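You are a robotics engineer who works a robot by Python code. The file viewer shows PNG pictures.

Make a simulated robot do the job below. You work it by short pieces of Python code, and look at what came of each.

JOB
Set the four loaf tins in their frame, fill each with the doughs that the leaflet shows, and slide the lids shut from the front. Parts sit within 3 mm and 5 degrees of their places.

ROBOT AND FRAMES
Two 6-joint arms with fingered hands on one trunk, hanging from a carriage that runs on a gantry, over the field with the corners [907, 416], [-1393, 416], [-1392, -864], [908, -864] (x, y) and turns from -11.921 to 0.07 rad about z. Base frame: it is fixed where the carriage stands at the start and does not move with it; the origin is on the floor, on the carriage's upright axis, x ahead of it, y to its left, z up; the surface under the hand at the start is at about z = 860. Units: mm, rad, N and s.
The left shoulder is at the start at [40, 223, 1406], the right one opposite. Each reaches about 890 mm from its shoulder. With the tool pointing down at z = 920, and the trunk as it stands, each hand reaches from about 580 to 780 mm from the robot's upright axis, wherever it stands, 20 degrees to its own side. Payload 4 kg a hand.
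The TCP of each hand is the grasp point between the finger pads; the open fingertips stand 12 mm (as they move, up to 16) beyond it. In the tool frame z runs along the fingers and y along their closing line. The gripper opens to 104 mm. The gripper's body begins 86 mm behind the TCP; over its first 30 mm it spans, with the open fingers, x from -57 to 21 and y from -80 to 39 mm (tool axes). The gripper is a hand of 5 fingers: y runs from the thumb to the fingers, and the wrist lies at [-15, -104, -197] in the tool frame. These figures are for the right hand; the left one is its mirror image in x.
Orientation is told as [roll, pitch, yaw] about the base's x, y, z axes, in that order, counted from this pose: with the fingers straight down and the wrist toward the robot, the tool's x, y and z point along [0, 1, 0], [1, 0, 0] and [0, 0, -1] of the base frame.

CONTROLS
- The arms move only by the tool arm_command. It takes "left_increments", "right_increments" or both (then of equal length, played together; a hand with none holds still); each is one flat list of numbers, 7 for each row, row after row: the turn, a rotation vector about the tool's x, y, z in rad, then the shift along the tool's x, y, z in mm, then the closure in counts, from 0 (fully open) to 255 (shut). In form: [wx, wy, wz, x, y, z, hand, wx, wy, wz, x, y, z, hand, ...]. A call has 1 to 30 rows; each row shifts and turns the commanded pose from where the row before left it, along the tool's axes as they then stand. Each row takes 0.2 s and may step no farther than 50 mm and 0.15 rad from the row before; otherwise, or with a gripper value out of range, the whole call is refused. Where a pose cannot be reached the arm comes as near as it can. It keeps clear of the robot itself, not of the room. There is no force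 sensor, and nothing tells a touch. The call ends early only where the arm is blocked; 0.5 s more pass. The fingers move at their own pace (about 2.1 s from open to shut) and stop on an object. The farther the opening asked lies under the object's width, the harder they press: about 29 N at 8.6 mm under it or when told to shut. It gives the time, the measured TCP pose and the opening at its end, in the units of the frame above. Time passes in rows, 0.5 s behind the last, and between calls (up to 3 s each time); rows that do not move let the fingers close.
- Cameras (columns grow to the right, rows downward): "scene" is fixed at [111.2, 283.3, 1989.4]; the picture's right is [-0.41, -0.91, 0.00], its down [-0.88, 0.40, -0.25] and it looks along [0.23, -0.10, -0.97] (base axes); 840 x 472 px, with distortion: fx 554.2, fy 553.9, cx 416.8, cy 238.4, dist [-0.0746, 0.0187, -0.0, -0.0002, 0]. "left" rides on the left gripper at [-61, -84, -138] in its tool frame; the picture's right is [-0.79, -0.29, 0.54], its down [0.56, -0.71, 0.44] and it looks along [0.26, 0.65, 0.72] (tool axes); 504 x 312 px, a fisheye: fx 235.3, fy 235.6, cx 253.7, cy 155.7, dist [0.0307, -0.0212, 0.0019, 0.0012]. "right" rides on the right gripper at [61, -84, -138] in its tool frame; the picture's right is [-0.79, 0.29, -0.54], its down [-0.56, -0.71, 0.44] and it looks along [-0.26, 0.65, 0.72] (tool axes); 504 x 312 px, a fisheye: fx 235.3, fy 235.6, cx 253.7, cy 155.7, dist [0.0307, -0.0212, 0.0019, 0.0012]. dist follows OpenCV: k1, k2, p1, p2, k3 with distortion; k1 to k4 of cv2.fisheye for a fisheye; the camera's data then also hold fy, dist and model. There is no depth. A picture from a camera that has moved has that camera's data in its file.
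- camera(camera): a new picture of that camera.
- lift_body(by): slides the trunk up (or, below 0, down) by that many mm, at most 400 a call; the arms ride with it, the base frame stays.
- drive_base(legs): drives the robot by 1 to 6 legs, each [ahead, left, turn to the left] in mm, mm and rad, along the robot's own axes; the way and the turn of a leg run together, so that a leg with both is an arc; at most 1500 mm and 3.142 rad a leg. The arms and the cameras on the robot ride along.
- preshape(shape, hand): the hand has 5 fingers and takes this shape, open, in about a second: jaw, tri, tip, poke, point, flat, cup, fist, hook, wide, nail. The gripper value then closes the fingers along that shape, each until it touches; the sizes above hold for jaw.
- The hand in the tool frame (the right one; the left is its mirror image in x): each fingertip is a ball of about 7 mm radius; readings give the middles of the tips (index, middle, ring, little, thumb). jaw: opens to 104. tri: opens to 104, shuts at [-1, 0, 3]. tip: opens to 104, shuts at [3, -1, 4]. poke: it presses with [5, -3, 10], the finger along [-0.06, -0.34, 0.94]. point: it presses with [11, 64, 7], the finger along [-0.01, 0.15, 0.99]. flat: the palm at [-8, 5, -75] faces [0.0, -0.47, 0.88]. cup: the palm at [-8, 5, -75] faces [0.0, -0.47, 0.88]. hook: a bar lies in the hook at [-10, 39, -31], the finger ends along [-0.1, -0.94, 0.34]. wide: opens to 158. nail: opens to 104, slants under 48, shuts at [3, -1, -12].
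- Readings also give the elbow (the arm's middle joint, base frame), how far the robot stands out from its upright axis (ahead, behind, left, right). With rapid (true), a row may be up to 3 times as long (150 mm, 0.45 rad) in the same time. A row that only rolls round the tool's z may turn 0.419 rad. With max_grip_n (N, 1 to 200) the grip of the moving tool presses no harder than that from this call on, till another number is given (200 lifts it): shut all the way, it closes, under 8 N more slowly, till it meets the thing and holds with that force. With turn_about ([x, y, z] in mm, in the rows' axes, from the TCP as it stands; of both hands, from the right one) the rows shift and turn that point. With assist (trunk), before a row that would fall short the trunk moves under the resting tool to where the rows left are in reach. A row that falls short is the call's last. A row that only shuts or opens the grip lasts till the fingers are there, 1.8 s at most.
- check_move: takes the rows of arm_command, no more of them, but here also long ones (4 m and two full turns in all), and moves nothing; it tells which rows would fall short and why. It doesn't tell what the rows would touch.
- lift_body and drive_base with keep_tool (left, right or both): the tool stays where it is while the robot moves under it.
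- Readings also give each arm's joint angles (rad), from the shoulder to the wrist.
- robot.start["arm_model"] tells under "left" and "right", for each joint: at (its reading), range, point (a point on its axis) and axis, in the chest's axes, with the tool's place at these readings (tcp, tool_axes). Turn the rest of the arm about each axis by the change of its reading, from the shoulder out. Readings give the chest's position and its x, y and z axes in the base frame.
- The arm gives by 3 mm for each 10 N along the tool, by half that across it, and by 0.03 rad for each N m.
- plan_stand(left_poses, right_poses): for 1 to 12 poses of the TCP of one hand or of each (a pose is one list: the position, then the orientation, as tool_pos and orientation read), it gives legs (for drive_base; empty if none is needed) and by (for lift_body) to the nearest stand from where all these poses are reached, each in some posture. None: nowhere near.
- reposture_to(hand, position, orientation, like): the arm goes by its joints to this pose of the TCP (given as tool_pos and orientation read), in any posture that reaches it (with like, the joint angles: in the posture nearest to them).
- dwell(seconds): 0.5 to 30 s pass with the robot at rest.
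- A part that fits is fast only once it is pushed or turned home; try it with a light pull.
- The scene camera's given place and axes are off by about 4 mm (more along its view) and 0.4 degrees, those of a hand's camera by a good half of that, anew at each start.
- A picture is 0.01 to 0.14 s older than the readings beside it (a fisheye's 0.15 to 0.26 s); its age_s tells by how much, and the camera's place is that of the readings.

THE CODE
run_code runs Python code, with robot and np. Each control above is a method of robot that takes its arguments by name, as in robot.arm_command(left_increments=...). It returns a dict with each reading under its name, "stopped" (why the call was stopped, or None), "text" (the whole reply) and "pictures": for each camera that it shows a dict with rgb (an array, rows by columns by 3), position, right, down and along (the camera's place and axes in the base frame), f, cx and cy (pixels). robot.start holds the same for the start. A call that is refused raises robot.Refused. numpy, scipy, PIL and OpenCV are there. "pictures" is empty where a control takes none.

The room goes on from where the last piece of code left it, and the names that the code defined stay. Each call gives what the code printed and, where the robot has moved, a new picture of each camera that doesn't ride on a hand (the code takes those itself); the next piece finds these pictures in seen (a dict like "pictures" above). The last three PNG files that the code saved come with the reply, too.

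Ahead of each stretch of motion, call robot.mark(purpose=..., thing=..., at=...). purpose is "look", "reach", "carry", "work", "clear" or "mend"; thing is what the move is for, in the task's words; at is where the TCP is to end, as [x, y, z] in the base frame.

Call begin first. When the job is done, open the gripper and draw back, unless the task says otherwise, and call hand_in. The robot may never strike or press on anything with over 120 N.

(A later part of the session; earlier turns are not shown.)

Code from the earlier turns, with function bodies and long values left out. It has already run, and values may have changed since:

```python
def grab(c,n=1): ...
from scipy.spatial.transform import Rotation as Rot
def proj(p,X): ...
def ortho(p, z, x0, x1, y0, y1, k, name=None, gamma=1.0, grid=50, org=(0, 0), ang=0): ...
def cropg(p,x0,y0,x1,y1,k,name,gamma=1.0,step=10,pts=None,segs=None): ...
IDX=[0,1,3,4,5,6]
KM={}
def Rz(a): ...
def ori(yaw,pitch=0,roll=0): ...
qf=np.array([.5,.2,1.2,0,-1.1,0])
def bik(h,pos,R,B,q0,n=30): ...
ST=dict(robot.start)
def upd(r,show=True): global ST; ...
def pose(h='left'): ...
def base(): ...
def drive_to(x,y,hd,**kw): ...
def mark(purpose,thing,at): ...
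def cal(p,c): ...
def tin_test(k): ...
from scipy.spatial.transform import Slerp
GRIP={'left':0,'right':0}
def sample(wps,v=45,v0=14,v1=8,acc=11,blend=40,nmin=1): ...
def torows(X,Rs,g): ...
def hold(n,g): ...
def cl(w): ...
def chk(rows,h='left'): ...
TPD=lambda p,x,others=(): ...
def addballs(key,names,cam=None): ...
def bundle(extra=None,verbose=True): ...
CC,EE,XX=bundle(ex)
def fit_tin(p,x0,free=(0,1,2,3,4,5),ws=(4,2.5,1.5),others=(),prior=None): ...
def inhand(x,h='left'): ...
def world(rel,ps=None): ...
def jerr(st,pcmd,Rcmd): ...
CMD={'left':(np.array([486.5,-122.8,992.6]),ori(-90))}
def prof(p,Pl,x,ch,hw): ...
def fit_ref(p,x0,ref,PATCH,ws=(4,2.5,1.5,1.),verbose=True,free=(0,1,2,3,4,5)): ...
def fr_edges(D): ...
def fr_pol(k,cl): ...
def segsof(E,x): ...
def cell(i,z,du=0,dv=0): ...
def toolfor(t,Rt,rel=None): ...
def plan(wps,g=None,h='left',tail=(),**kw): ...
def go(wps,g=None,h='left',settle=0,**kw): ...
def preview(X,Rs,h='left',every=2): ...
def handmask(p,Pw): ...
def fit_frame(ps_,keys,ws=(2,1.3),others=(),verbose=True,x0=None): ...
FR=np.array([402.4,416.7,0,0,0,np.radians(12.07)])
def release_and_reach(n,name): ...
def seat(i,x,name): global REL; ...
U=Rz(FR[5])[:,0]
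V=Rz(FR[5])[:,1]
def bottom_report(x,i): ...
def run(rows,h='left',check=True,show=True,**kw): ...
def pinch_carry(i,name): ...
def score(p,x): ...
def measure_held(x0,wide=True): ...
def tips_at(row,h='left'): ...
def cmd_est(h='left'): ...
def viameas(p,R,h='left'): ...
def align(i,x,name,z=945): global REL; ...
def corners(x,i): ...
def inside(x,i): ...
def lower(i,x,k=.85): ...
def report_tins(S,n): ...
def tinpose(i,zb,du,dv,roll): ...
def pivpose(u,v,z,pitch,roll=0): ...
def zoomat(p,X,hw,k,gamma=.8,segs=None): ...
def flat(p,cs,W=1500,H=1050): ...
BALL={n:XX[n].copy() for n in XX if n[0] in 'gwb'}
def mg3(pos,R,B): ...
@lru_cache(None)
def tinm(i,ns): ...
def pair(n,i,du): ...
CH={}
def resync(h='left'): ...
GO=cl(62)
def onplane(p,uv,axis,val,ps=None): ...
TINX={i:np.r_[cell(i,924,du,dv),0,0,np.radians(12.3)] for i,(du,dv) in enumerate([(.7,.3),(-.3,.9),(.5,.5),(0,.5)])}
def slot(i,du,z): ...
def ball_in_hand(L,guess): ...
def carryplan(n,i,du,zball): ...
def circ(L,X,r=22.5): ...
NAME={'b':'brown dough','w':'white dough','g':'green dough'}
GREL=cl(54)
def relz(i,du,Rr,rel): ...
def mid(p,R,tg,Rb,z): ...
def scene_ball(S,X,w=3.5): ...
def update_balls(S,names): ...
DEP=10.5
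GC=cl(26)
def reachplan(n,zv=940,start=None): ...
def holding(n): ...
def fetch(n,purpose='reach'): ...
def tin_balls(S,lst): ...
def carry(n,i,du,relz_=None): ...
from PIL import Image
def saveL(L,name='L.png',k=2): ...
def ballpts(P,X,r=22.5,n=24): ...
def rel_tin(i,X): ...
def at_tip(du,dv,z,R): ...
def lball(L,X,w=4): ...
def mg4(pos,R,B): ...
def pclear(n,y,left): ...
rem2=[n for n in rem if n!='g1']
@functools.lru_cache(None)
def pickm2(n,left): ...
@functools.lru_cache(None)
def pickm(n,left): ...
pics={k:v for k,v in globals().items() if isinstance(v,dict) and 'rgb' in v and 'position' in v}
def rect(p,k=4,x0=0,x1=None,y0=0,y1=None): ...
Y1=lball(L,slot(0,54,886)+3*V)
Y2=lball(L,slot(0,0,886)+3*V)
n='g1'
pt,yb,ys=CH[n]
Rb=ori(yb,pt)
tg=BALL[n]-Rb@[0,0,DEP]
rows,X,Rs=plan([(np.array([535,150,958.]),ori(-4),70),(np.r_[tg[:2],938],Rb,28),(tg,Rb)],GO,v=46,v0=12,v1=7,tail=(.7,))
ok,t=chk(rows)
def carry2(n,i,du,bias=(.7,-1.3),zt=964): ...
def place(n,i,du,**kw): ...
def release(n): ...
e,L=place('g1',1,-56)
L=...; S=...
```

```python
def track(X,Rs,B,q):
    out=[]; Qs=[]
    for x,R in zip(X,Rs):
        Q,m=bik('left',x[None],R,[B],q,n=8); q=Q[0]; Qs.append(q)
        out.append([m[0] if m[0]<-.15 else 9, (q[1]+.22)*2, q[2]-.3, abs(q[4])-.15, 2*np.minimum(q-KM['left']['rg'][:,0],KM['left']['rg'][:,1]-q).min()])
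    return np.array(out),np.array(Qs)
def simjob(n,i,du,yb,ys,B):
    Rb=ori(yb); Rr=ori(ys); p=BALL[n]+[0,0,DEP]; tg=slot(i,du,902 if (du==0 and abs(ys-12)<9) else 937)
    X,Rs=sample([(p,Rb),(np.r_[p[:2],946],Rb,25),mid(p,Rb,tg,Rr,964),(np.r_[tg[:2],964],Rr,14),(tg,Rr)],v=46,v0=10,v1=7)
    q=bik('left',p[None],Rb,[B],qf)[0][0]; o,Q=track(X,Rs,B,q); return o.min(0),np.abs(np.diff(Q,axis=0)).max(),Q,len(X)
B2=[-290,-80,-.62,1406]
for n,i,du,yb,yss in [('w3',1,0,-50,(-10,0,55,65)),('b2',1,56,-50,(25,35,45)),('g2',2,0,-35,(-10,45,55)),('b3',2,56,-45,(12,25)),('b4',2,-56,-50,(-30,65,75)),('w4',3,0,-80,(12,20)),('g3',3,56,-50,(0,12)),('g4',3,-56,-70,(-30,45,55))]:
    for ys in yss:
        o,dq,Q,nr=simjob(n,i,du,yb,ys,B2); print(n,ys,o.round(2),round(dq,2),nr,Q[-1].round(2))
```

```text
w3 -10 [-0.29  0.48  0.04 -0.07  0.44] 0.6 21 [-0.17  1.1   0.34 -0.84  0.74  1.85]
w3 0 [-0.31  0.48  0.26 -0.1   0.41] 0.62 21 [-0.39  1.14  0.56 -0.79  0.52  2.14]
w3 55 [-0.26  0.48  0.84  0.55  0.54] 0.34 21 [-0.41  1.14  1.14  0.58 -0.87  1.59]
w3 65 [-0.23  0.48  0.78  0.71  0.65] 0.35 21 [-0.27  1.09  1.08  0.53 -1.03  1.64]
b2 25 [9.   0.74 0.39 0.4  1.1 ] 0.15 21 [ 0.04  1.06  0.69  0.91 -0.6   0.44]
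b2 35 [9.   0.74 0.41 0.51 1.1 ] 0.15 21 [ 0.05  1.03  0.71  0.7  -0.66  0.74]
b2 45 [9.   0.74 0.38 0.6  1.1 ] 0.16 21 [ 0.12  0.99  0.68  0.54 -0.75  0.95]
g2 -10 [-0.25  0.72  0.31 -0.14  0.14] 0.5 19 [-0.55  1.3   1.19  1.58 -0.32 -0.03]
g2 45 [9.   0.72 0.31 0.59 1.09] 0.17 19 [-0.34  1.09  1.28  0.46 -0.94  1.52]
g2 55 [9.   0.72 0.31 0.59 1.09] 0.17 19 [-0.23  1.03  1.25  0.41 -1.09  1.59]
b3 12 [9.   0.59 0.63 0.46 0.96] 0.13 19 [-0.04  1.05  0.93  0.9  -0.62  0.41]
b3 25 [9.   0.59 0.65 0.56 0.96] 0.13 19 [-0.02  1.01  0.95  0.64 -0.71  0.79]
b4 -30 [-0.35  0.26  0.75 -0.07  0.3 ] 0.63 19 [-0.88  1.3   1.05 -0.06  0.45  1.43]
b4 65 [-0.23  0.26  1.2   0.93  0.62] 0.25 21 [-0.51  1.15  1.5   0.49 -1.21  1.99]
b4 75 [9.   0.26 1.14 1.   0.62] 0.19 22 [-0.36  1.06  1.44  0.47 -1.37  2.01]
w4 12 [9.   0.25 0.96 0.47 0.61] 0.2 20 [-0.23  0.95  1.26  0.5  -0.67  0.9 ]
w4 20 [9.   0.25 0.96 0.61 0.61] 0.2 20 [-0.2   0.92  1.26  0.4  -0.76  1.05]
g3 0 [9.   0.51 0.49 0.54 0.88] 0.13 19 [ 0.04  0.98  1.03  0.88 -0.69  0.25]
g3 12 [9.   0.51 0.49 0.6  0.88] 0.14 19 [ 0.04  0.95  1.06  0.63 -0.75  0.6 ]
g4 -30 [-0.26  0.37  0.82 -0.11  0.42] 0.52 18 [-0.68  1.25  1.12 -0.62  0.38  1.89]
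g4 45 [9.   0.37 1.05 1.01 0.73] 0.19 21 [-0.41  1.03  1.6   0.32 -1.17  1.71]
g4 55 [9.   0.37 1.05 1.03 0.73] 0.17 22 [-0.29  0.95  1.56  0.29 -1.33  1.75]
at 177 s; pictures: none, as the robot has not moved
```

```python
def yawof(R): return np.degrees(np.arctan2(R[1,1],R[0,1]))
def midw(pt_,Rt_,pb,Rb_,z,bow,df):
    # pt_: pose over the tin, pb: pose at the dough
    f=(215-pb[1])/(pt_[1]-pb[1]); xy=pb[:2]+f*(pt_[:2]-pb[:2])+[bow,0]; f2=min(1,f+df)
    return (np.r_[xy,z],Slerp([0,1],Rot.from_matrix([Rb_,Rt_]))(f2).as_matrix(),90 if bow else 60)
OPT=[(0,0),(0,.12),(35,0),(35,.12),(0,.25),(70,.12),(35,.25),(70,.25)]
def choose(mk,B,q,good=.3):
    best=None
    for bow,df in OPT:
        X,Rs=sample(mk(bow,df),v=46,v0=10,v1=7); o,Q=track(X,Rs,B,q); dq=np.abs(np.diff(Q,axis=0)).max()
        sc=min(o[:,[0,3]].min(),good)-max(0,dq-.22)
        if best is None or sc>best[0]+.02: best=(sc,bow,df,o.min(0),dq,Q)
        if sc>=good-1e-6: break
    return best
JOB2=[('w3',1,0,-50,58),('b2',1,56,-50,28),('g2',2,0,-35,42),('b3',2,56,-45,15),('b4',2,-56,-50,70),('w4',3,0,-80,12),('g3',3,56,-50,5),('g4',3,-56,-70,45)]
prev=None; q=None
for n,i,du,yb,ys in JOB2:
    Rb=ori(yb); Rr=ori(ys); p=BALL[n]+[0,0,DEP]; tg=slot(i,du,902 if (du==0 and abs(ys-12)<9) else 937)
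    if prev:
        b=choose(lambda bow,df:[prev,(np.r_[prev[0][:2],962],prev[1],20),midw(prev[0],prev[1],p,Rb,960,bow,df),(np.r_[p[:2],940],Rb,28),(p,Rb)],B2,q); q=b[5][-1]; print('  reach',n,b[1:3],b[3].round(2),round(b[4],2))
    else: q=bik('left',p[None],Rb,[B2],qf)[0][0]
    b=choose(lambda bow,df:[(p,Rb),(np.r_[p[:2],946],Rb,25),midw(tg,Rr,p,Rb,964,bow,df),(np.r_[tg[:2],964],Rr,14),(tg,Rr)],B2,q); q=b[5][-1]; print('carry',n,b[1:3],b[3].round(2),round(b[4],2))
    prev=(tg,Rr)
```

```text
carry w3 (35, 0.12) [9.   0.48 0.82 0.71 0.84] 0.17
  reach b2 (0, 0) [9.   0.74 0.74 0.67 0.89] 0.2
carry b2 (0, 0) [9.   0.74 0.41 0.43 1.1 ] 0.15
  reach g2 (0, 0) [9.   0.72 0.31 0.46 1.09] 0.16
carry g2 (0, 0) [9.   0.72 0.31 0.59 1.09] 0.17
  reach b3 (0, 0) [9.   0.59 0.99 0.71 0.96] 0.18
carry b3 (0, 0) [9.   0.59 0.64 0.48 0.96] 0.12
  reach b4 (0, 0) [9.   0.26 0.64 0.4  0.63] 0.15
carry b4 (0, 0.12) [9.   0.26 1.17 1.   0.62] 0.17
  reach w4 (0, 0.12) [9.   0.25 1.17 1.1  0.61] 0.16
carry w4 (0, 0) [9.   0.25 0.96 0.47 0.61] 0.2
  reach g3 (0, 0) [9.   0.51 0.49 0.52 0.88] 0.15
carry g3 (0, 0) [9.   0.51 0.49 0.56 0.88] 0.14
  reach g4 (0, 0) [9.   0.37 0.75 0.56 0.73] 0.12
carry g4 (0, 0) [9.   0.37 1.05 1.01 0.73] 0.19
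at 177 s; pictures: none, as the robot has not moved
```

```python
ims=[]
for z in (866,872,878):
    a=ortho(S,z,170,620,130,230,2,grid=50); b=ortho(L,z,170,620,130,230,2,grid=50); c=ortho(pics['L21'],z,170,620,130,230,2,grid=50)
    ims+= [a[:,20:160],b[:,20:160],c[:,20:160]]
Image.fromarray(np.hstack(ims)).save('S.png')
ortho(S,874,170,620,-340,-120,2,'S2.png')
```

```text
at 177 s; pictures: S.png, S2.png
```

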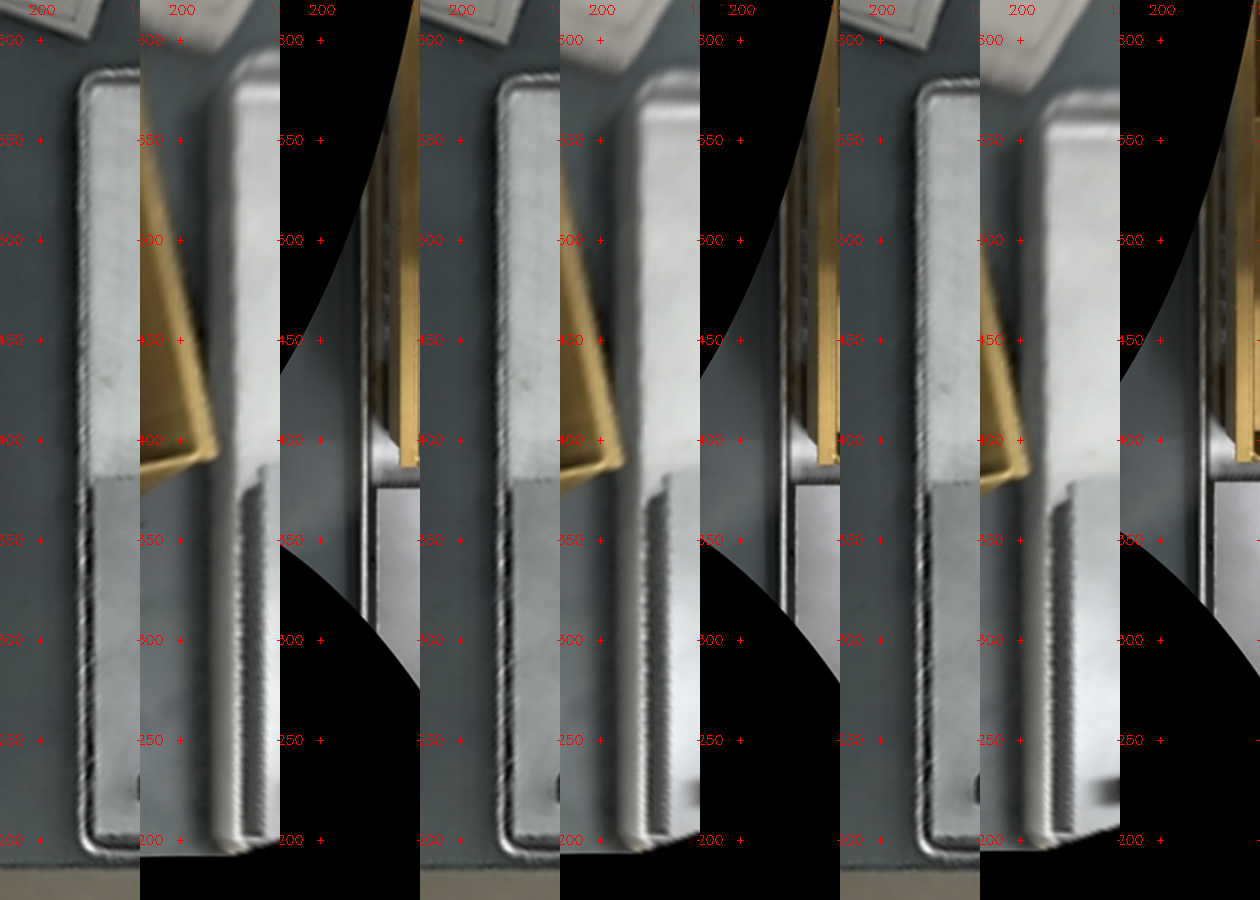

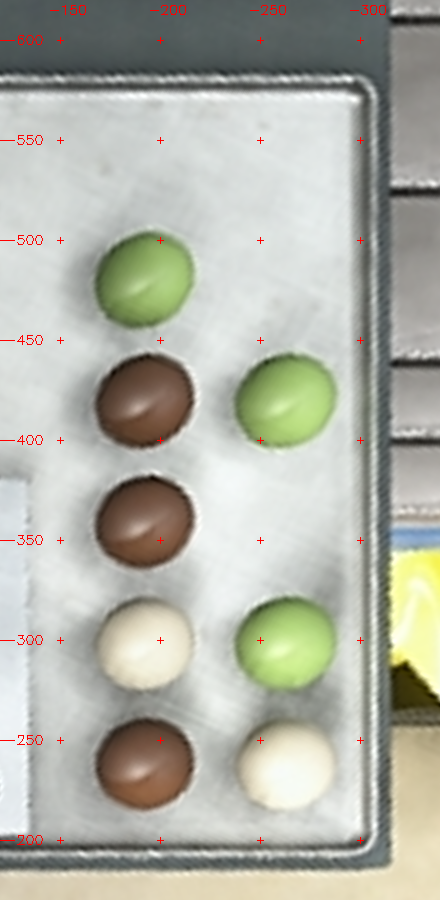

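```python
mark('reach','white dough',BALL['w3']+[0,0,DEP])
p,R=CMD['left']; go([(p+[0,0,24],R)],GREL,v=20,v0=16,v1=16)
r=drive_to(-290,-80,-.62); print(r['stopped'],base()); resync()
print(CMD['left'][0],yawof(CMD['left'][1]),pose()[0])
for n,i,du,yb,ys in JOB2: CH[n]=(0,yb,ys)
def qnow(): return np.array(ST['left_joint angles'])[IDX]
def reach2(n,zv=940):
    pt,yb,ys=CH[n]; p,R=CMD['left']; Rb=ori(yb,pt); tg=BALL[n]-Rb@[0,0,DEP]
    def mk(bow,df):
        w=[(p,R)]
        if p[2]<955: w.append((np.r_[p[:2],962],R,14 if p[2]<920 else 20))
        if p[1]>235: w.append(midw(p,R,tg,Rb,960,bow,df))
        return w+[(np.r_[tg[:2],zv],Rb,28),(tg,Rb)]
    b=choose(mk,base(),qnow()); print('  path',b[1:3],b[3].round(2),round(b[4],2))
    return plan(mk(b[1],b[2])[1:],lambda i,n,X: GRIP['left'] if (i<3 and X[2]<945) else GO,v=46,v0=12,v1=7,tail=(.7,))
rows,X,Rs=reach2('w3'); print(len(rows),chk(rows)); preview(X,Rs,every=3)
S=cal(grab('scene',4),'scene'); update_balls(S,rem2)
```

```text
t 178.3 L [340.2, 443.5, 963.5] [ -0.11   0.   -29.97] w 53.1 q [-0.63   1.494  1.171  2.59  -0.675 -1.419]
   rows 2 meas-cmd [0.3 0.4 2. ] [-0.1   0.06  0.03]
t 180.4 L [362.1, 302.1, 962.5] [ -0.06   0.   -55.81] w 53.1 q [-0.63   1.494  1.169  2.588 -0.675 -1.419]
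None [-288.0, -79.1, -0.619, 1406.3]
[362.229 301.25  962.625] -55.829312954835295 [362.1 302.1 962.5]
  path (70, 0.12) [9.   0.47 0.87 0.5  0.37] 0.28
17 (True, 'every row is in reach')
0 [362. 301. 963.] [-0.68  1.52  1.17  2.68 -0.66 -1.47] [0.18]
3 [393. 246. 961.] [-0.36  1.32  1.31  2.01 -0.7  -0.99] [0.55]
6 [392. 118. 955.] [-0.15  1.04  1.58  1.3  -0.82 -0.43] [0.67]
9 [353.  -9. 949.] [-0.01  0.65  1.77  0.78 -1.09 -0.2 ] [0.75]
12 [ 314. -137.  943.] [ 0.15  0.19  1.75  0.34 -1.27 -0.23] [0.59]
15 [ 298. -190.  899.] [ 0.19  0.01  1.58  0.18 -1.15 -0.27] [0.42]
17 [ 298. -190.  890.] [ 0.19  0.01  1.56  0.18 -1.12 -0.28] [0.42]
b2 [-0.  0.] 22.7 0.07; b3 [-0.1  0.1] 22.7 0.07; b4 [-0.  0.] 22.8 0.08; g2 [-0.  0.] 22.9 0.1; g3 [-0. -0.] 22.9 0.08; g4 [-0.  -0.1] 23.0 0.08; w3 [0.9 0.4] 22.0 0.13; w4 [ 0.3 -0.4] 22.1 0.22;
at 180 s; pictures: scene
```

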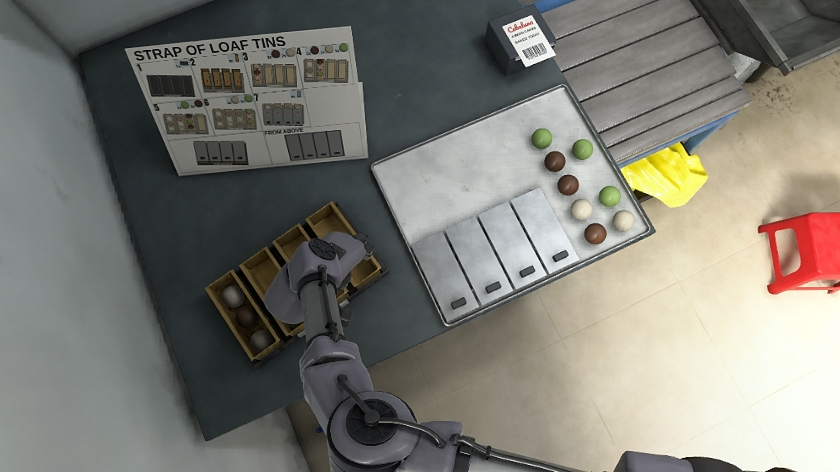

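```python
BALL['w3']=XX['w3'].copy(); BALL['w4']=XX['w4'].copy()
L=cal(grab('left',4),'left'); saveL(L)
try:
    xt,info=fit_tin(L,TINX[3].copy(),free=(0,1,5)); print((xt-TINX[3]).round(3))
except Exception as e: print(e)
for n in ('g2','b2','b3','g3'):
    uv=proj(L,BALL[n])
    if 10<uv[0]<494 and 10<uv[1]<302: Y=lball(L,BALL[n],w=2); print(n,uv.round(0),(Y[0]-BALL[n]).round(1),Y[1:])
```

```text
[ 0.333 -0.486  0.     0.     0.    -0.004]
at 180 s; pictures: L.png
```

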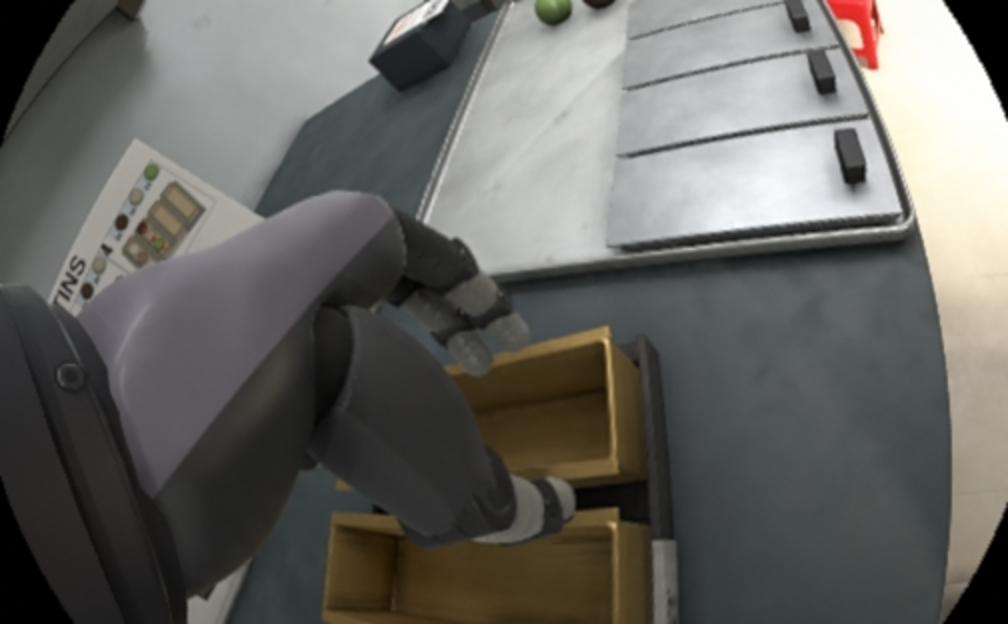

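```python
L40=L
def fetch(n,purpose='reach'):
    rows,X,Rs=reach2(n); ok,t=chk(rows); assert ok,t
    mark(purpose,NAME[n[0]],X[-1]); run(rows,check=False)
    e=pose()[0]-X[-1]; assert np.linalg.norm(e)<4,e
    run(hold(1,GC),check=False,max_grip_n=8); f=ST['left_fingertips']; print(f[:2],f[4])
    assert 26<ST['left_gripper_width']<38
GO=cl(60)
fetch('w3'); L41,c=holding('w3'); saveL(L41)
def carry2(n,i,du,bias=(.5,-.8),zt=964):
    pt,yb,ys=CH[n]; p,R=CMD['left']; Rr=ori(ys,pt); rel=np.array([.7,-.7,DEP])
    z=relz(i,du,Rr,rel); tg=slot(i,du,z)-Rr@rel; tc=tg+bias[0]*U+bias[1]*V
    mk=lambda bow,df:[(p,R),(np.r_[p[:2],946],R,25),midw(tc,Rr,p,R,zt,bow,df),(np.r_[tc[:2],zt],Rr,14),(tc,Rr)]
    b=choose(mk,base(),qnow()); print('  path',b[1:3],b[3].round(2),round(b[4],2))
    rows,X,Rs=plan(mk(b[1],b[2])[1:],GC,v=46,v0=10,v1=7,tail=(.7,))
    return rows,X,Rs,tg,z
rows,X,Rs,tg,z=carry2('w3',1,0); print(z,len(rows),chk(rows)); print(X.round(0))
```

```text
path (70, 0.12) [9.   0.47 0.87 0.5  0.37] 0.28
t 184.0 L [298.3, -188.9, 890.3] [  0.     0.06 -50.08] w 59.6 q [ 0.194  0.019  1.552  0.188 -1.122 -0.279]
   rows 17 meas-cmd [0.7 1.  0.3] [ 0.04  0.04 -0.08]
t 185.5 L [298.3, -188.8, 890.6] [  0.11   0.06 -50.08] w 33.7 q [ 0.192  0.021  1.553  0.188 -1.122 -0.279]
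   rows 1 meas-cmd [0.7 1.1 0.6] [ 0.12 -0.05 -0.08]
[[-8.5, 22.6, 4.6], [9.8, 23.0, 3.6]] [0.5, -24.4, 3.0]
  path (35, 0.12) [9.   0.47 0.82 0.72 0.83] 0.17
925.5 22 (True, 'every row is in reach')
[[ 298. -190.  890.]
 [ 298. -190.  900.]
 [ 298. -190.  920.]
 [ 301. -176.  945.]
 [ 309. -142.  948.]
 [ 318. -104.  950.]
 [ 327.  -66.  952.]
 [ 336.  -28.  953.]
 [ 345.    9.  955.]
 [ 354.   47.  957.]
 [ 363.   85.  958.]
 [ 372.  123.  960.]
 [ 380.  162.  961.]
 [ 387.  205.  963.]
 [ 392.  249.  964.]
 [ 394.  294.  964.]
 [ 394.  339.  964.]
 [ 395.  383.  964.]
 [ 395.  423.  964.]
 [ 395.  452.  962.]
 [ 395.  457.  945.]
 [ 395.  457.  939.]
 [ 395.  457.  936.]]
at 186 s; pictures: scene, L.png
```

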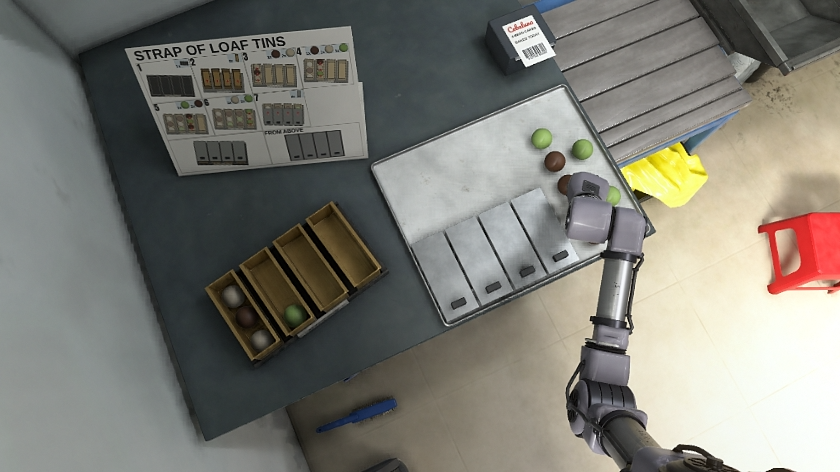

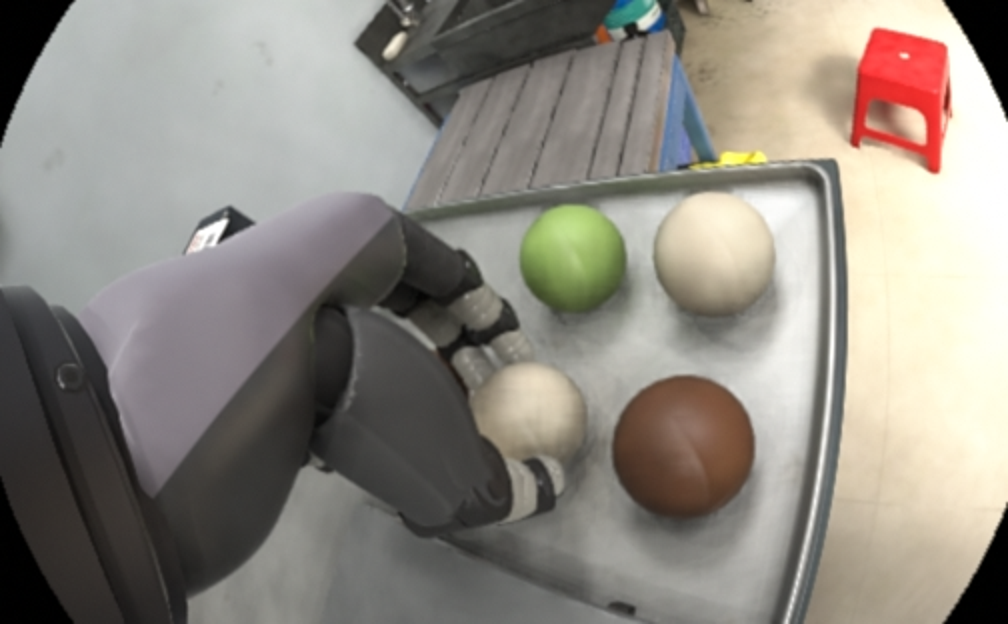

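```python
def putin(n,i,du,**kw):
    e,L=place(n,i,du,**kw); saveL(L)
    if np.abs(e[:2]).max()<2 and 24<ST['left_gripper_width']<36:
        release(n); L=cal(grab('left',2),'left'); S=cal(grab('scene',4),'scene'); 
        Y=lball(L,slot(i,du,886)); print('hand cam',rel_tin(i,Y[0]),np.round(Y[1:],2)); tin_balls(S,[(i,du)])
        cropg(L,150,130,380,312,4,'L2.png',gamma=.7,step=0,segs=circ(L,slot(i,du,886),23)); return True
    print('NOT released'); return False
putin('w3',1,0)
```

```text
path (35, 0.12) [9.   0.47 0.82 0.72 0.83] 0.17
t 190.6 L [392.9, 457.0, 936.7] [-0.17 -0.17 57.64] w 27.5 q [-0.342  1.112  1.108  0.55  -0.922  1.581]
   rows 23 meas-cmd [-2.2  0.3  0.7] [ 0.05 -0.24 -0.36]
   ball z 925.5 off [-1.6 -0.   0.7] w 27.5
   held at [-0.6 -2.5] [20.2   0.27] [159. 153. 136.]
t 192.7 L [395.0, 456.8, 936.7] [-0.17 -0.17 57.64] w 54.9 q [-0.344  1.114  1.11   0.552 -0.922  1.583]
   rows 2 meas-cmd [-0.1  0.1  0.7] [ 0.05 -0.24 -0.36]
hand cam [-1.4 -2.2] [20.75  0.28]
tin 1 0 at [-5.  -6.6] r 19.6 0.38
at 193 s; pictures: scene, L.png, L2.png
```

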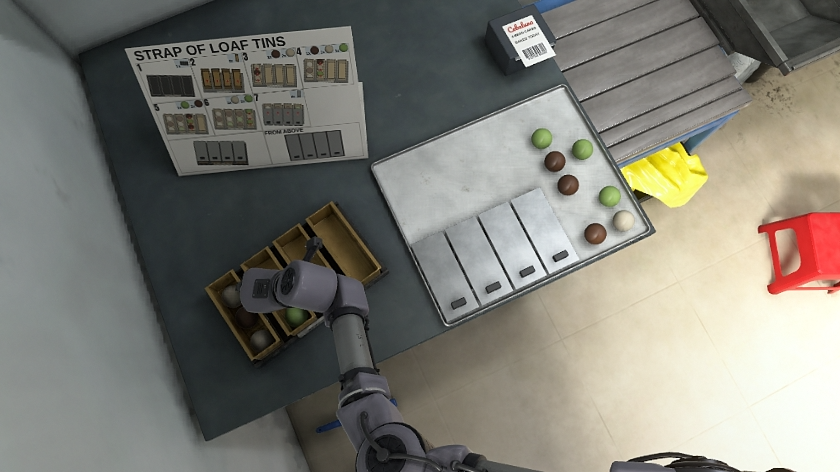

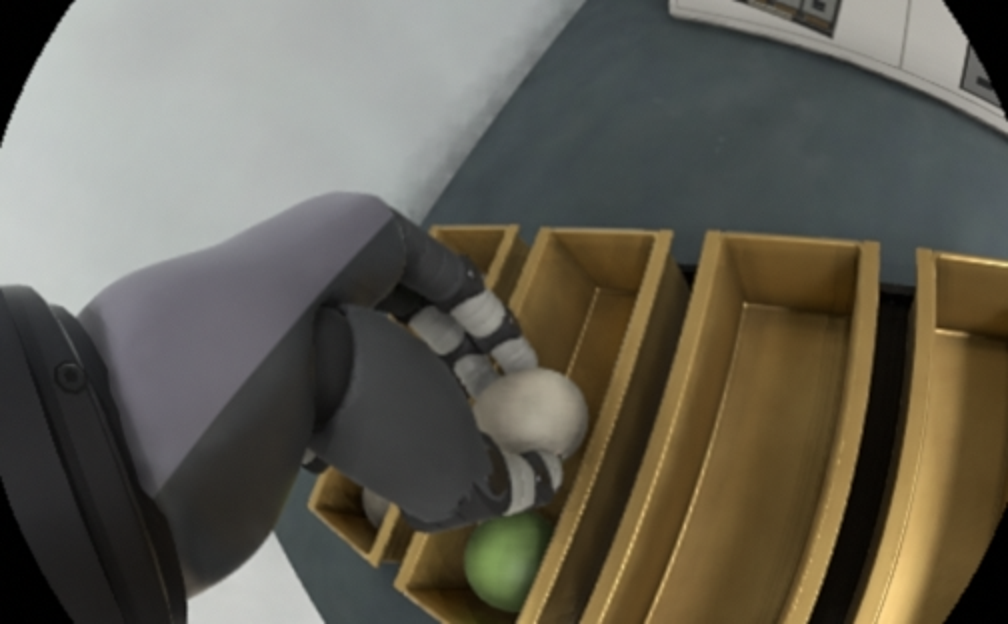

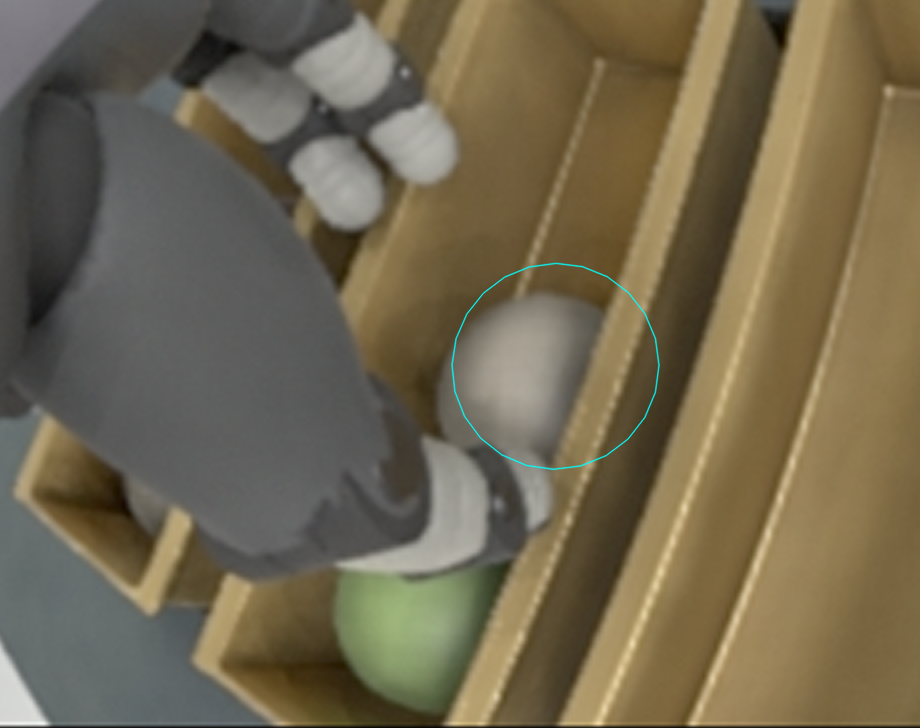

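```python
fetch('b2'); L,c=holding('b2'); saveL(L)
S=cal(grab('scene',6),'scene'); tin_balls(S,[(1,-5),(1,-56)]); update_balls(S,['b4','g3','g4'])
def tinview(S,name='S.png'): cropg(S,200,195,395,365,5,name,gamma=.7,step=0,segs=sum([circ(S,slot(i,du,886)) for i in range(4) for du in (0,56,-56)],[]))
tinview(S)
```

```text
path (0, 0) [9.   0.73 0.75 0.69 0.93] 0.2
t 197.1 L [417.9, -189.3, 888.4] [ -0.11   0.17 -49.9 ] w 58.6 q [ 0.541  0.148  1.03   0.365 -0.972 -0.405]
   rows 20 meas-cmd [-0.1  0.4 -1.6] [0.06 0.2  0.1 ]
t 198.4 L [418.0, -189.2, 888.7] [ -0.11   0.11 -49.9 ] w 35.7 q [ 0.541  0.148  1.031  0.365 -0.972 -0.403]
   rows 1 meas-cmd [ 0.   0.5 -1.3] [0.01 0.16 0.1 ]
[[-7.7, 25.3, 4.7], [9.6, 25.7, 4.1]] [-0.2, -25.0, 2.8]
tin 1 -5 at [-7.9 -1.6] r 24.3 0.28
tin 1 -56 at [-57.3  -1.1] r 23.8 0.25
b4 [-1.4 -7.1] 20.5 0.35; g3 [-6.4 -7.3] 26.2 0.21; g4 [0.5 1.3] 24.0 0.2;
at 198 s; pictures: scene, L.png, S.png
```

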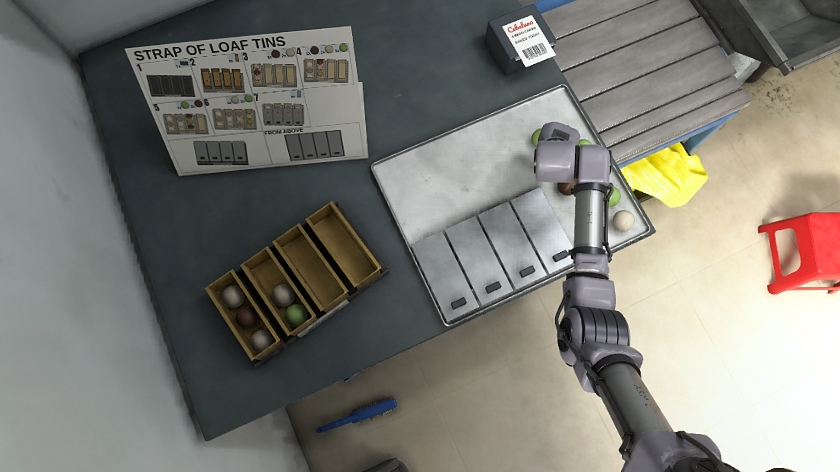

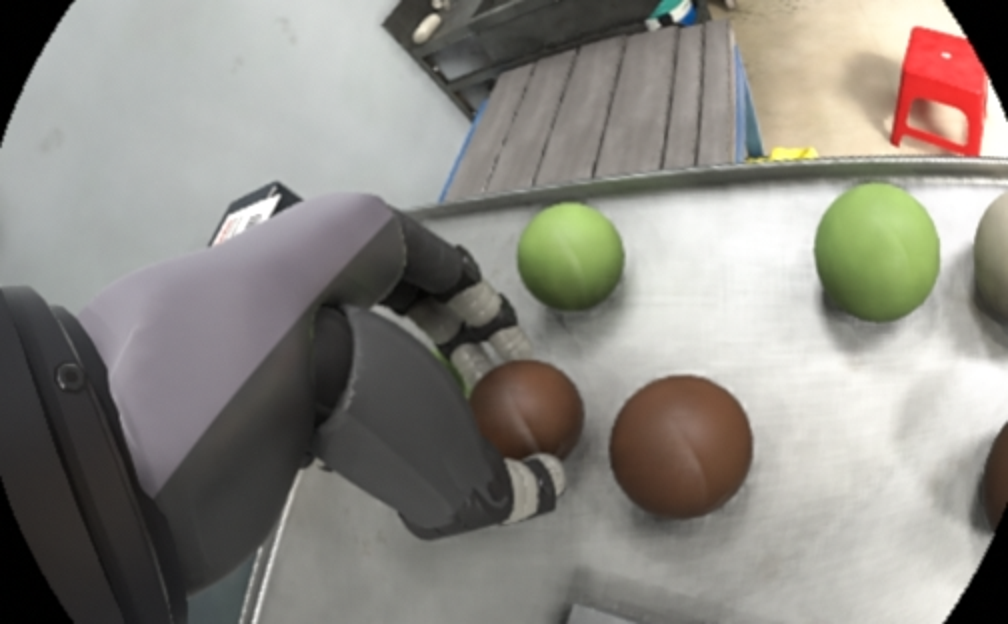

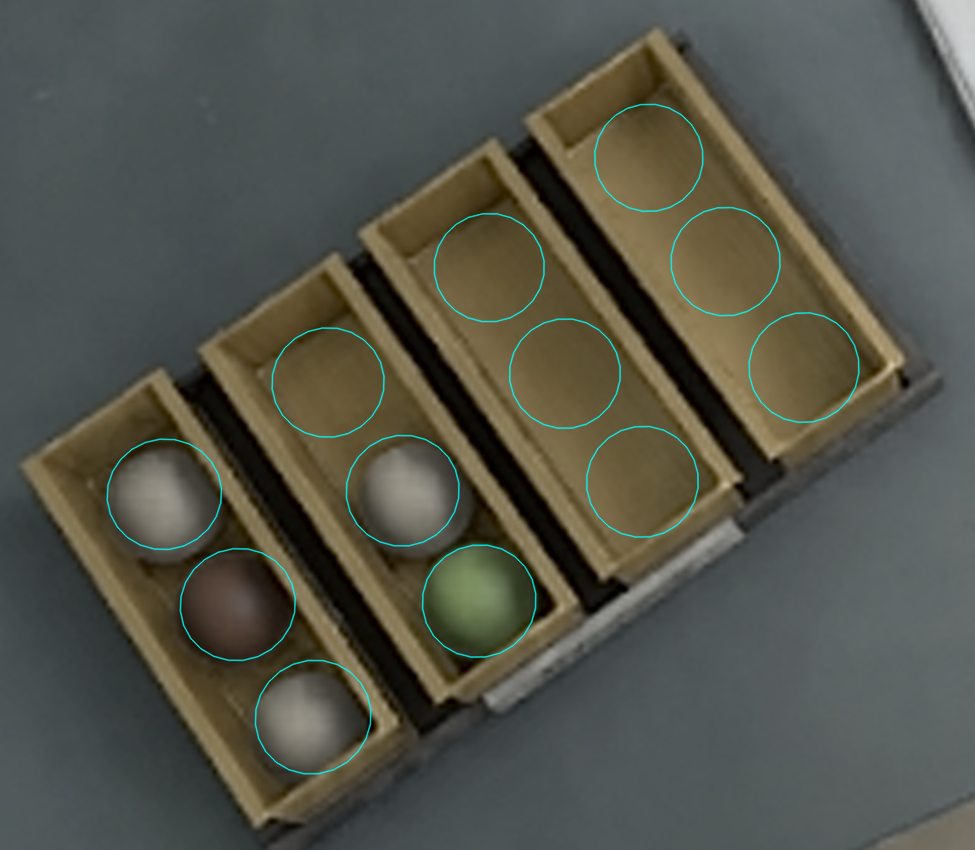

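```python
_relz=relz
def carry2(n,i,du,bias=(.5,-.8),zt=964,ahead=0):
    pt,yb,ys=CH[n]; p,R=CMD['left']; Rr=ori(ys,pt); rel=np.array([.7,-.7,DEP])
    z=relz(i,du+ahead,Rr,rel); z+=1.2*(z>915); tg=slot(i,du+ahead,z)-Rr@rel; tc=tg+bias[0]*U+bias[1]*V
    mk=lambda bow,df:[(p,R),(np.r_[p[:2],946],R,25),midw(tc,Rr,p,R,zt,bow,df),(np.r_[tc[:2],zt],Rr,14),(tc,Rr)]
    b=choose(mk,base(),qnow()); print('  path',b[1:3],b[3].round(2),round(b[4],2))
    rows,X,Rs=plan(mk(b[1],b[2])[1:],GC,v=46,v0=10,v1=7,tail=(.7,))
    return rows,X,Rs,tg,z
putin('b2',1,56,ahead=3,bias=(1,-.8))
```

```text
path (0, 0) [9.   0.73 0.37 0.45 1.1 ] 0.15
t 203.3 L [452.2, 468.7, 937.1] [ 0.06  0.   27.9 ] w 29.8 q [ 0.134  1.026  0.632  0.826 -0.623  0.468]
   rows 22 meas-cmd [-1.  -0.1  0.4] [ 0.05  0.03 -0.1 ]
   ball z 926.2 off [ 0.  -0.7  0.4] w 29.8
   held at [60.1 -1. ] [20.44  0.22] [109.  87.  75.]
t 204.8 L [452.4, 468.8, 937.4] [ 0.06  0.   27.9 ] w 53.2 q [ 0.134  1.026  0.632  0.826 -0.625  0.469]
   rows 2 meas-cmd [-0.8 -0.   0.7] [ 0.05  0.03 -0.1 ]
hand cam [56.9  2.1] [23.47  0.43]
tin 1 56 at [60.9 -0.9] r 27.0 0.37
at 205 s; pictures: scene, L.png, L2.png
```

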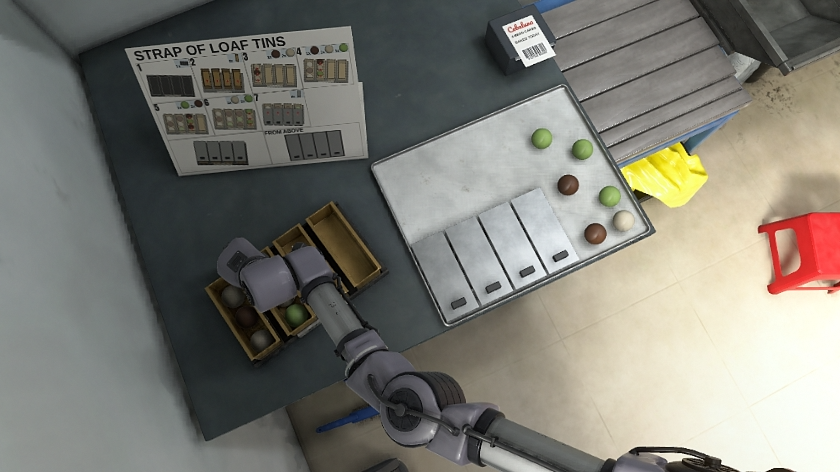

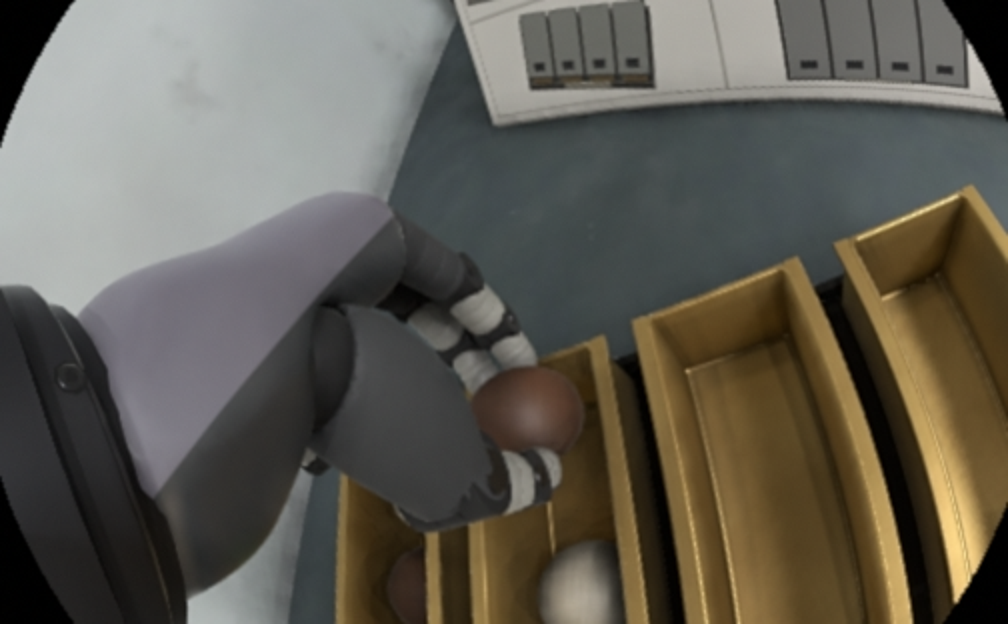

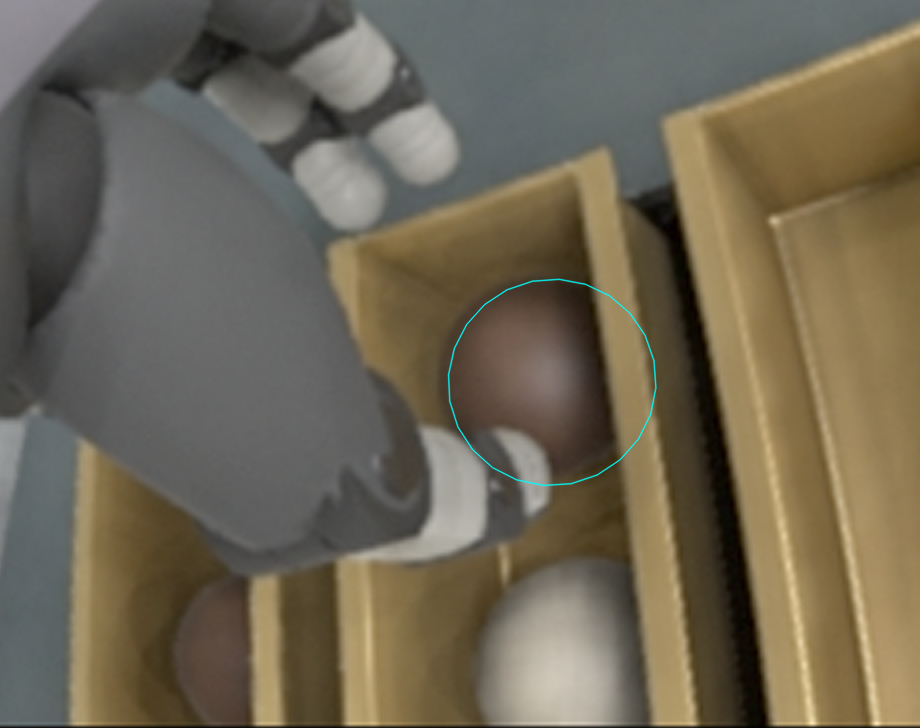

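```python
S=cal(grab('scene',4),'scene'); update_balls(S,['b3','b4','g2','g3','g4'])
fetch('g2'); 
S=cal(grab('scene',6),'scene'); tin_balls(S,[(1,56),(1,-5),(1,-56)]); tinview(S)
putin('g2',2,0,ahead=2,bias=(1,-.5))
```

```text
b3 [-0.  0.] 22.7 0.09; b4 [-0.  0.] 22.7 0.08; g2 [-0.1  0.1] 23.0 0.08; g3 [-0.  0.] 22.9 0.08; g4 [-0. -0.] 23.0 0.09; 
  path (0, 0) [9.   0.71 0.32 0.47 1.08] 0.16
t 209.3 L [478.7, -188.8, 890.4] [  0.23   0.06 -35.07] w 58.7 q [ 0.78   0.138  0.583  0.195 -0.73  -0.162]
   rows 20 meas-cmd [0.3 0.8 0.6] [ 0.22 -0.08 -0.07]
t 210.6 L [478.7, -188.7, 890.4] [  0.23   0.06 -35.07] w 36.3 q [ 0.778  0.138  0.583  0.195 -0.73  -0.161]
   rows 1 meas-cmd [0.3 0.9 0.6] [ 0.22 -0.08 -0.07]
[[-7.2, 25.3, 4.3], [10.0, 23.3, 4.0]] [-0.3, -25.1, 2.9]
tin 1 56 at [56.1 -0.9] r 24.8 0.25
tin 1 -5 at [-7.9 -1.6] r 24.2 0.3
tin 1 -56 at [-57.3  -1.1] r 23.9 0.26
  path (0, 0) [9.   0.71 0.32 0.59 1.08] 0.16
t 215.1 L [412.7, 378.1, 938.0] [ 0.11 -0.11 42.23] w 27.9 q [-0.328  1.082  1.269  0.464 -0.908  1.459]
   rows 20 meas-cmd [-2.4 -0.7  0.8] [ 0.16 -0.01  0.23]
   ball z 926.7 off [-1.5 -0.7  0.8] w 27.9
   held at [ 1.  -0.9] [22.16  0.29] [147. 172. 109.]
t 216.6 L [412.9, 378.1, 938.2] [ 0.11 -0.11 42.23] w 53.3 q [-0.33   1.082  1.269  0.464 -0.908  1.461]
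   rows 2 meas-cmd [-2.2 -0.7  1. ] [ 0.16 -0.01  0.23]
hand cam [-1.1 -0.7] [24.47  0.37]
tin 2 0 at [-2.  -5.8] r 17.1 0.31
at 217 s; pictures: scene, S.png, L.png, L2.png
```

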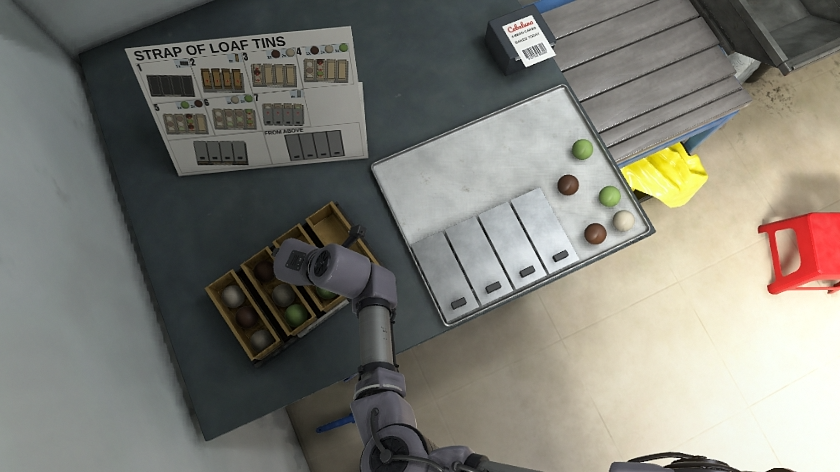

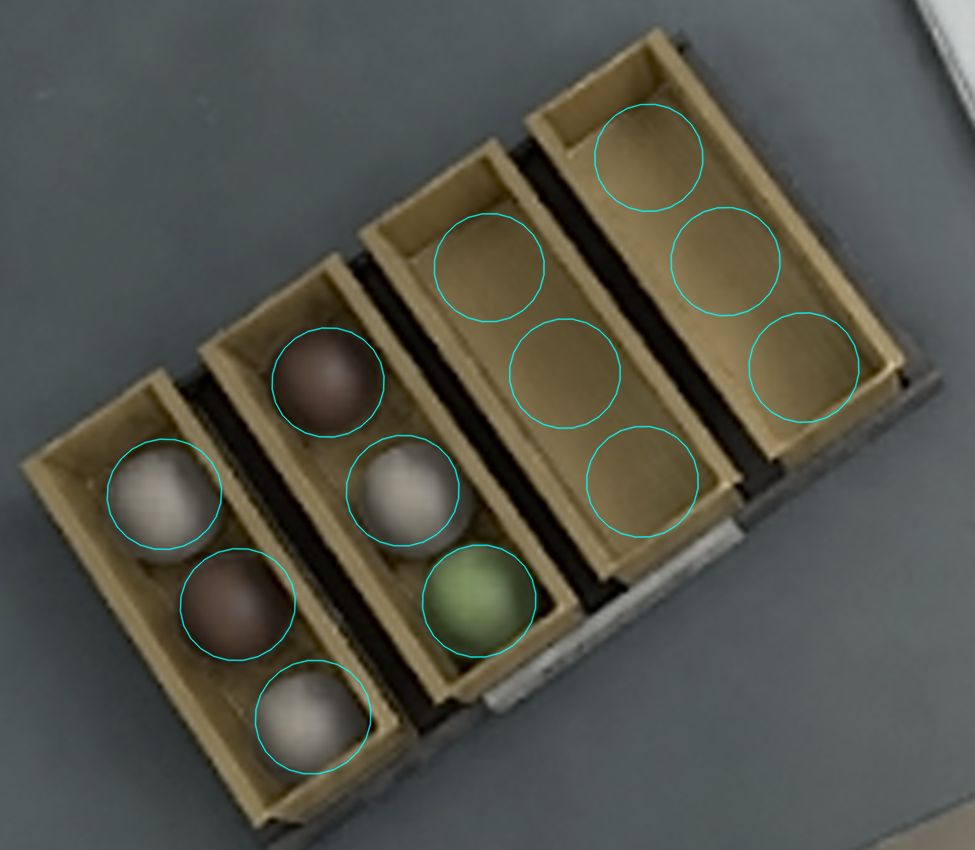

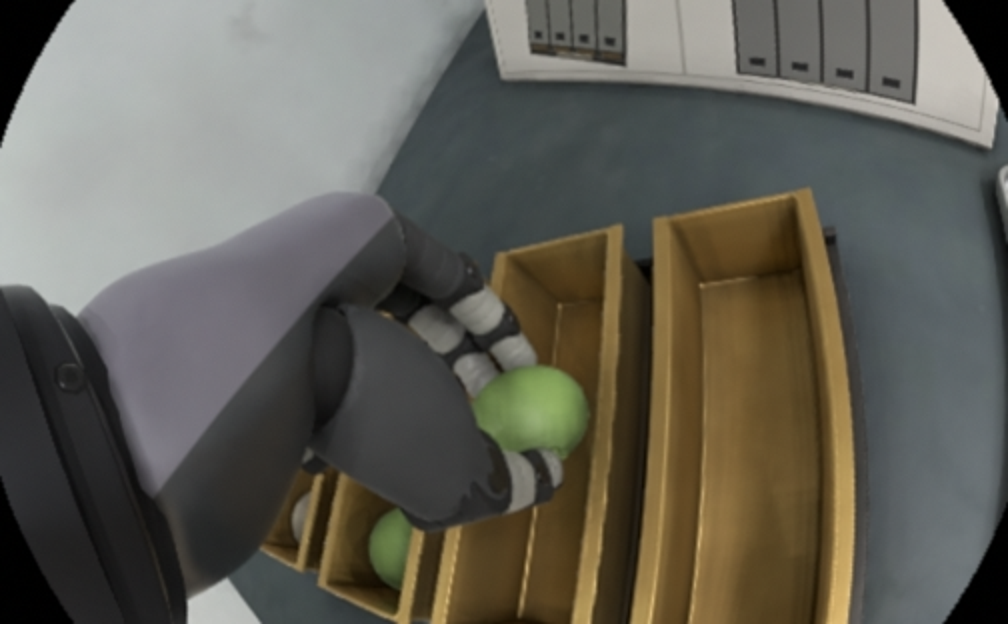

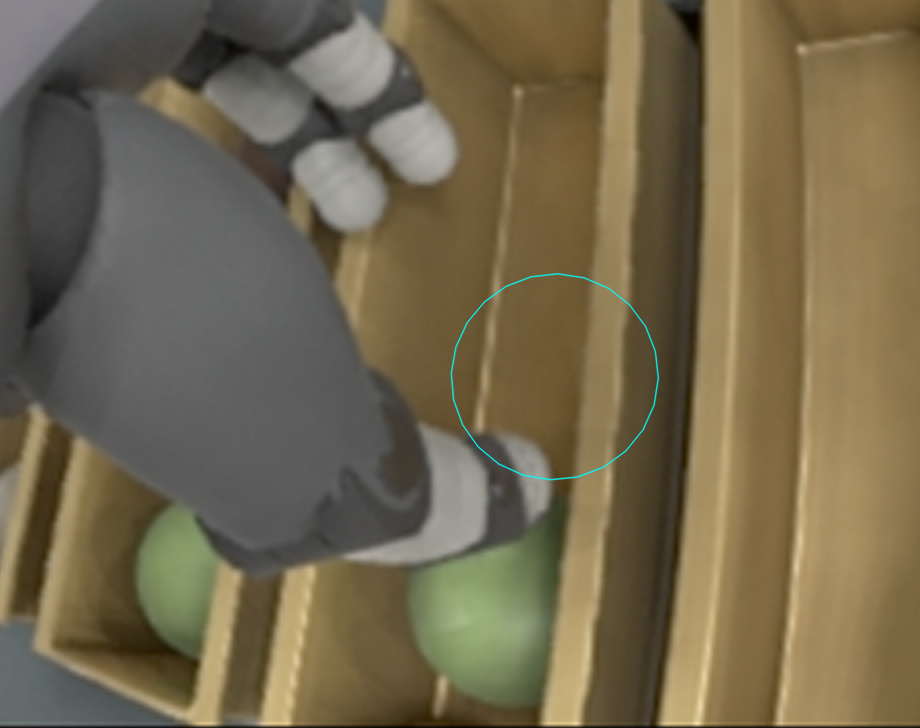

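```python
L=cal(grab('left',3),'left'); S=cal(grab('scene',4),'scene')
Y=lball(L,slot(2,-44,886),w=6); print(rel_tin(2,Y[0]),Y[1:])
cropg(L,150,130,380,312,4,'L.png',gamma=.7,step=0,segs=circ(L,Y[0],23))
tinview(S)
```

```text
[-46.5   5.3] (np.float64(22.30459724102674), np.float64(0.29417670214452674))
at 217 s; pictures: L.png, S.png
```

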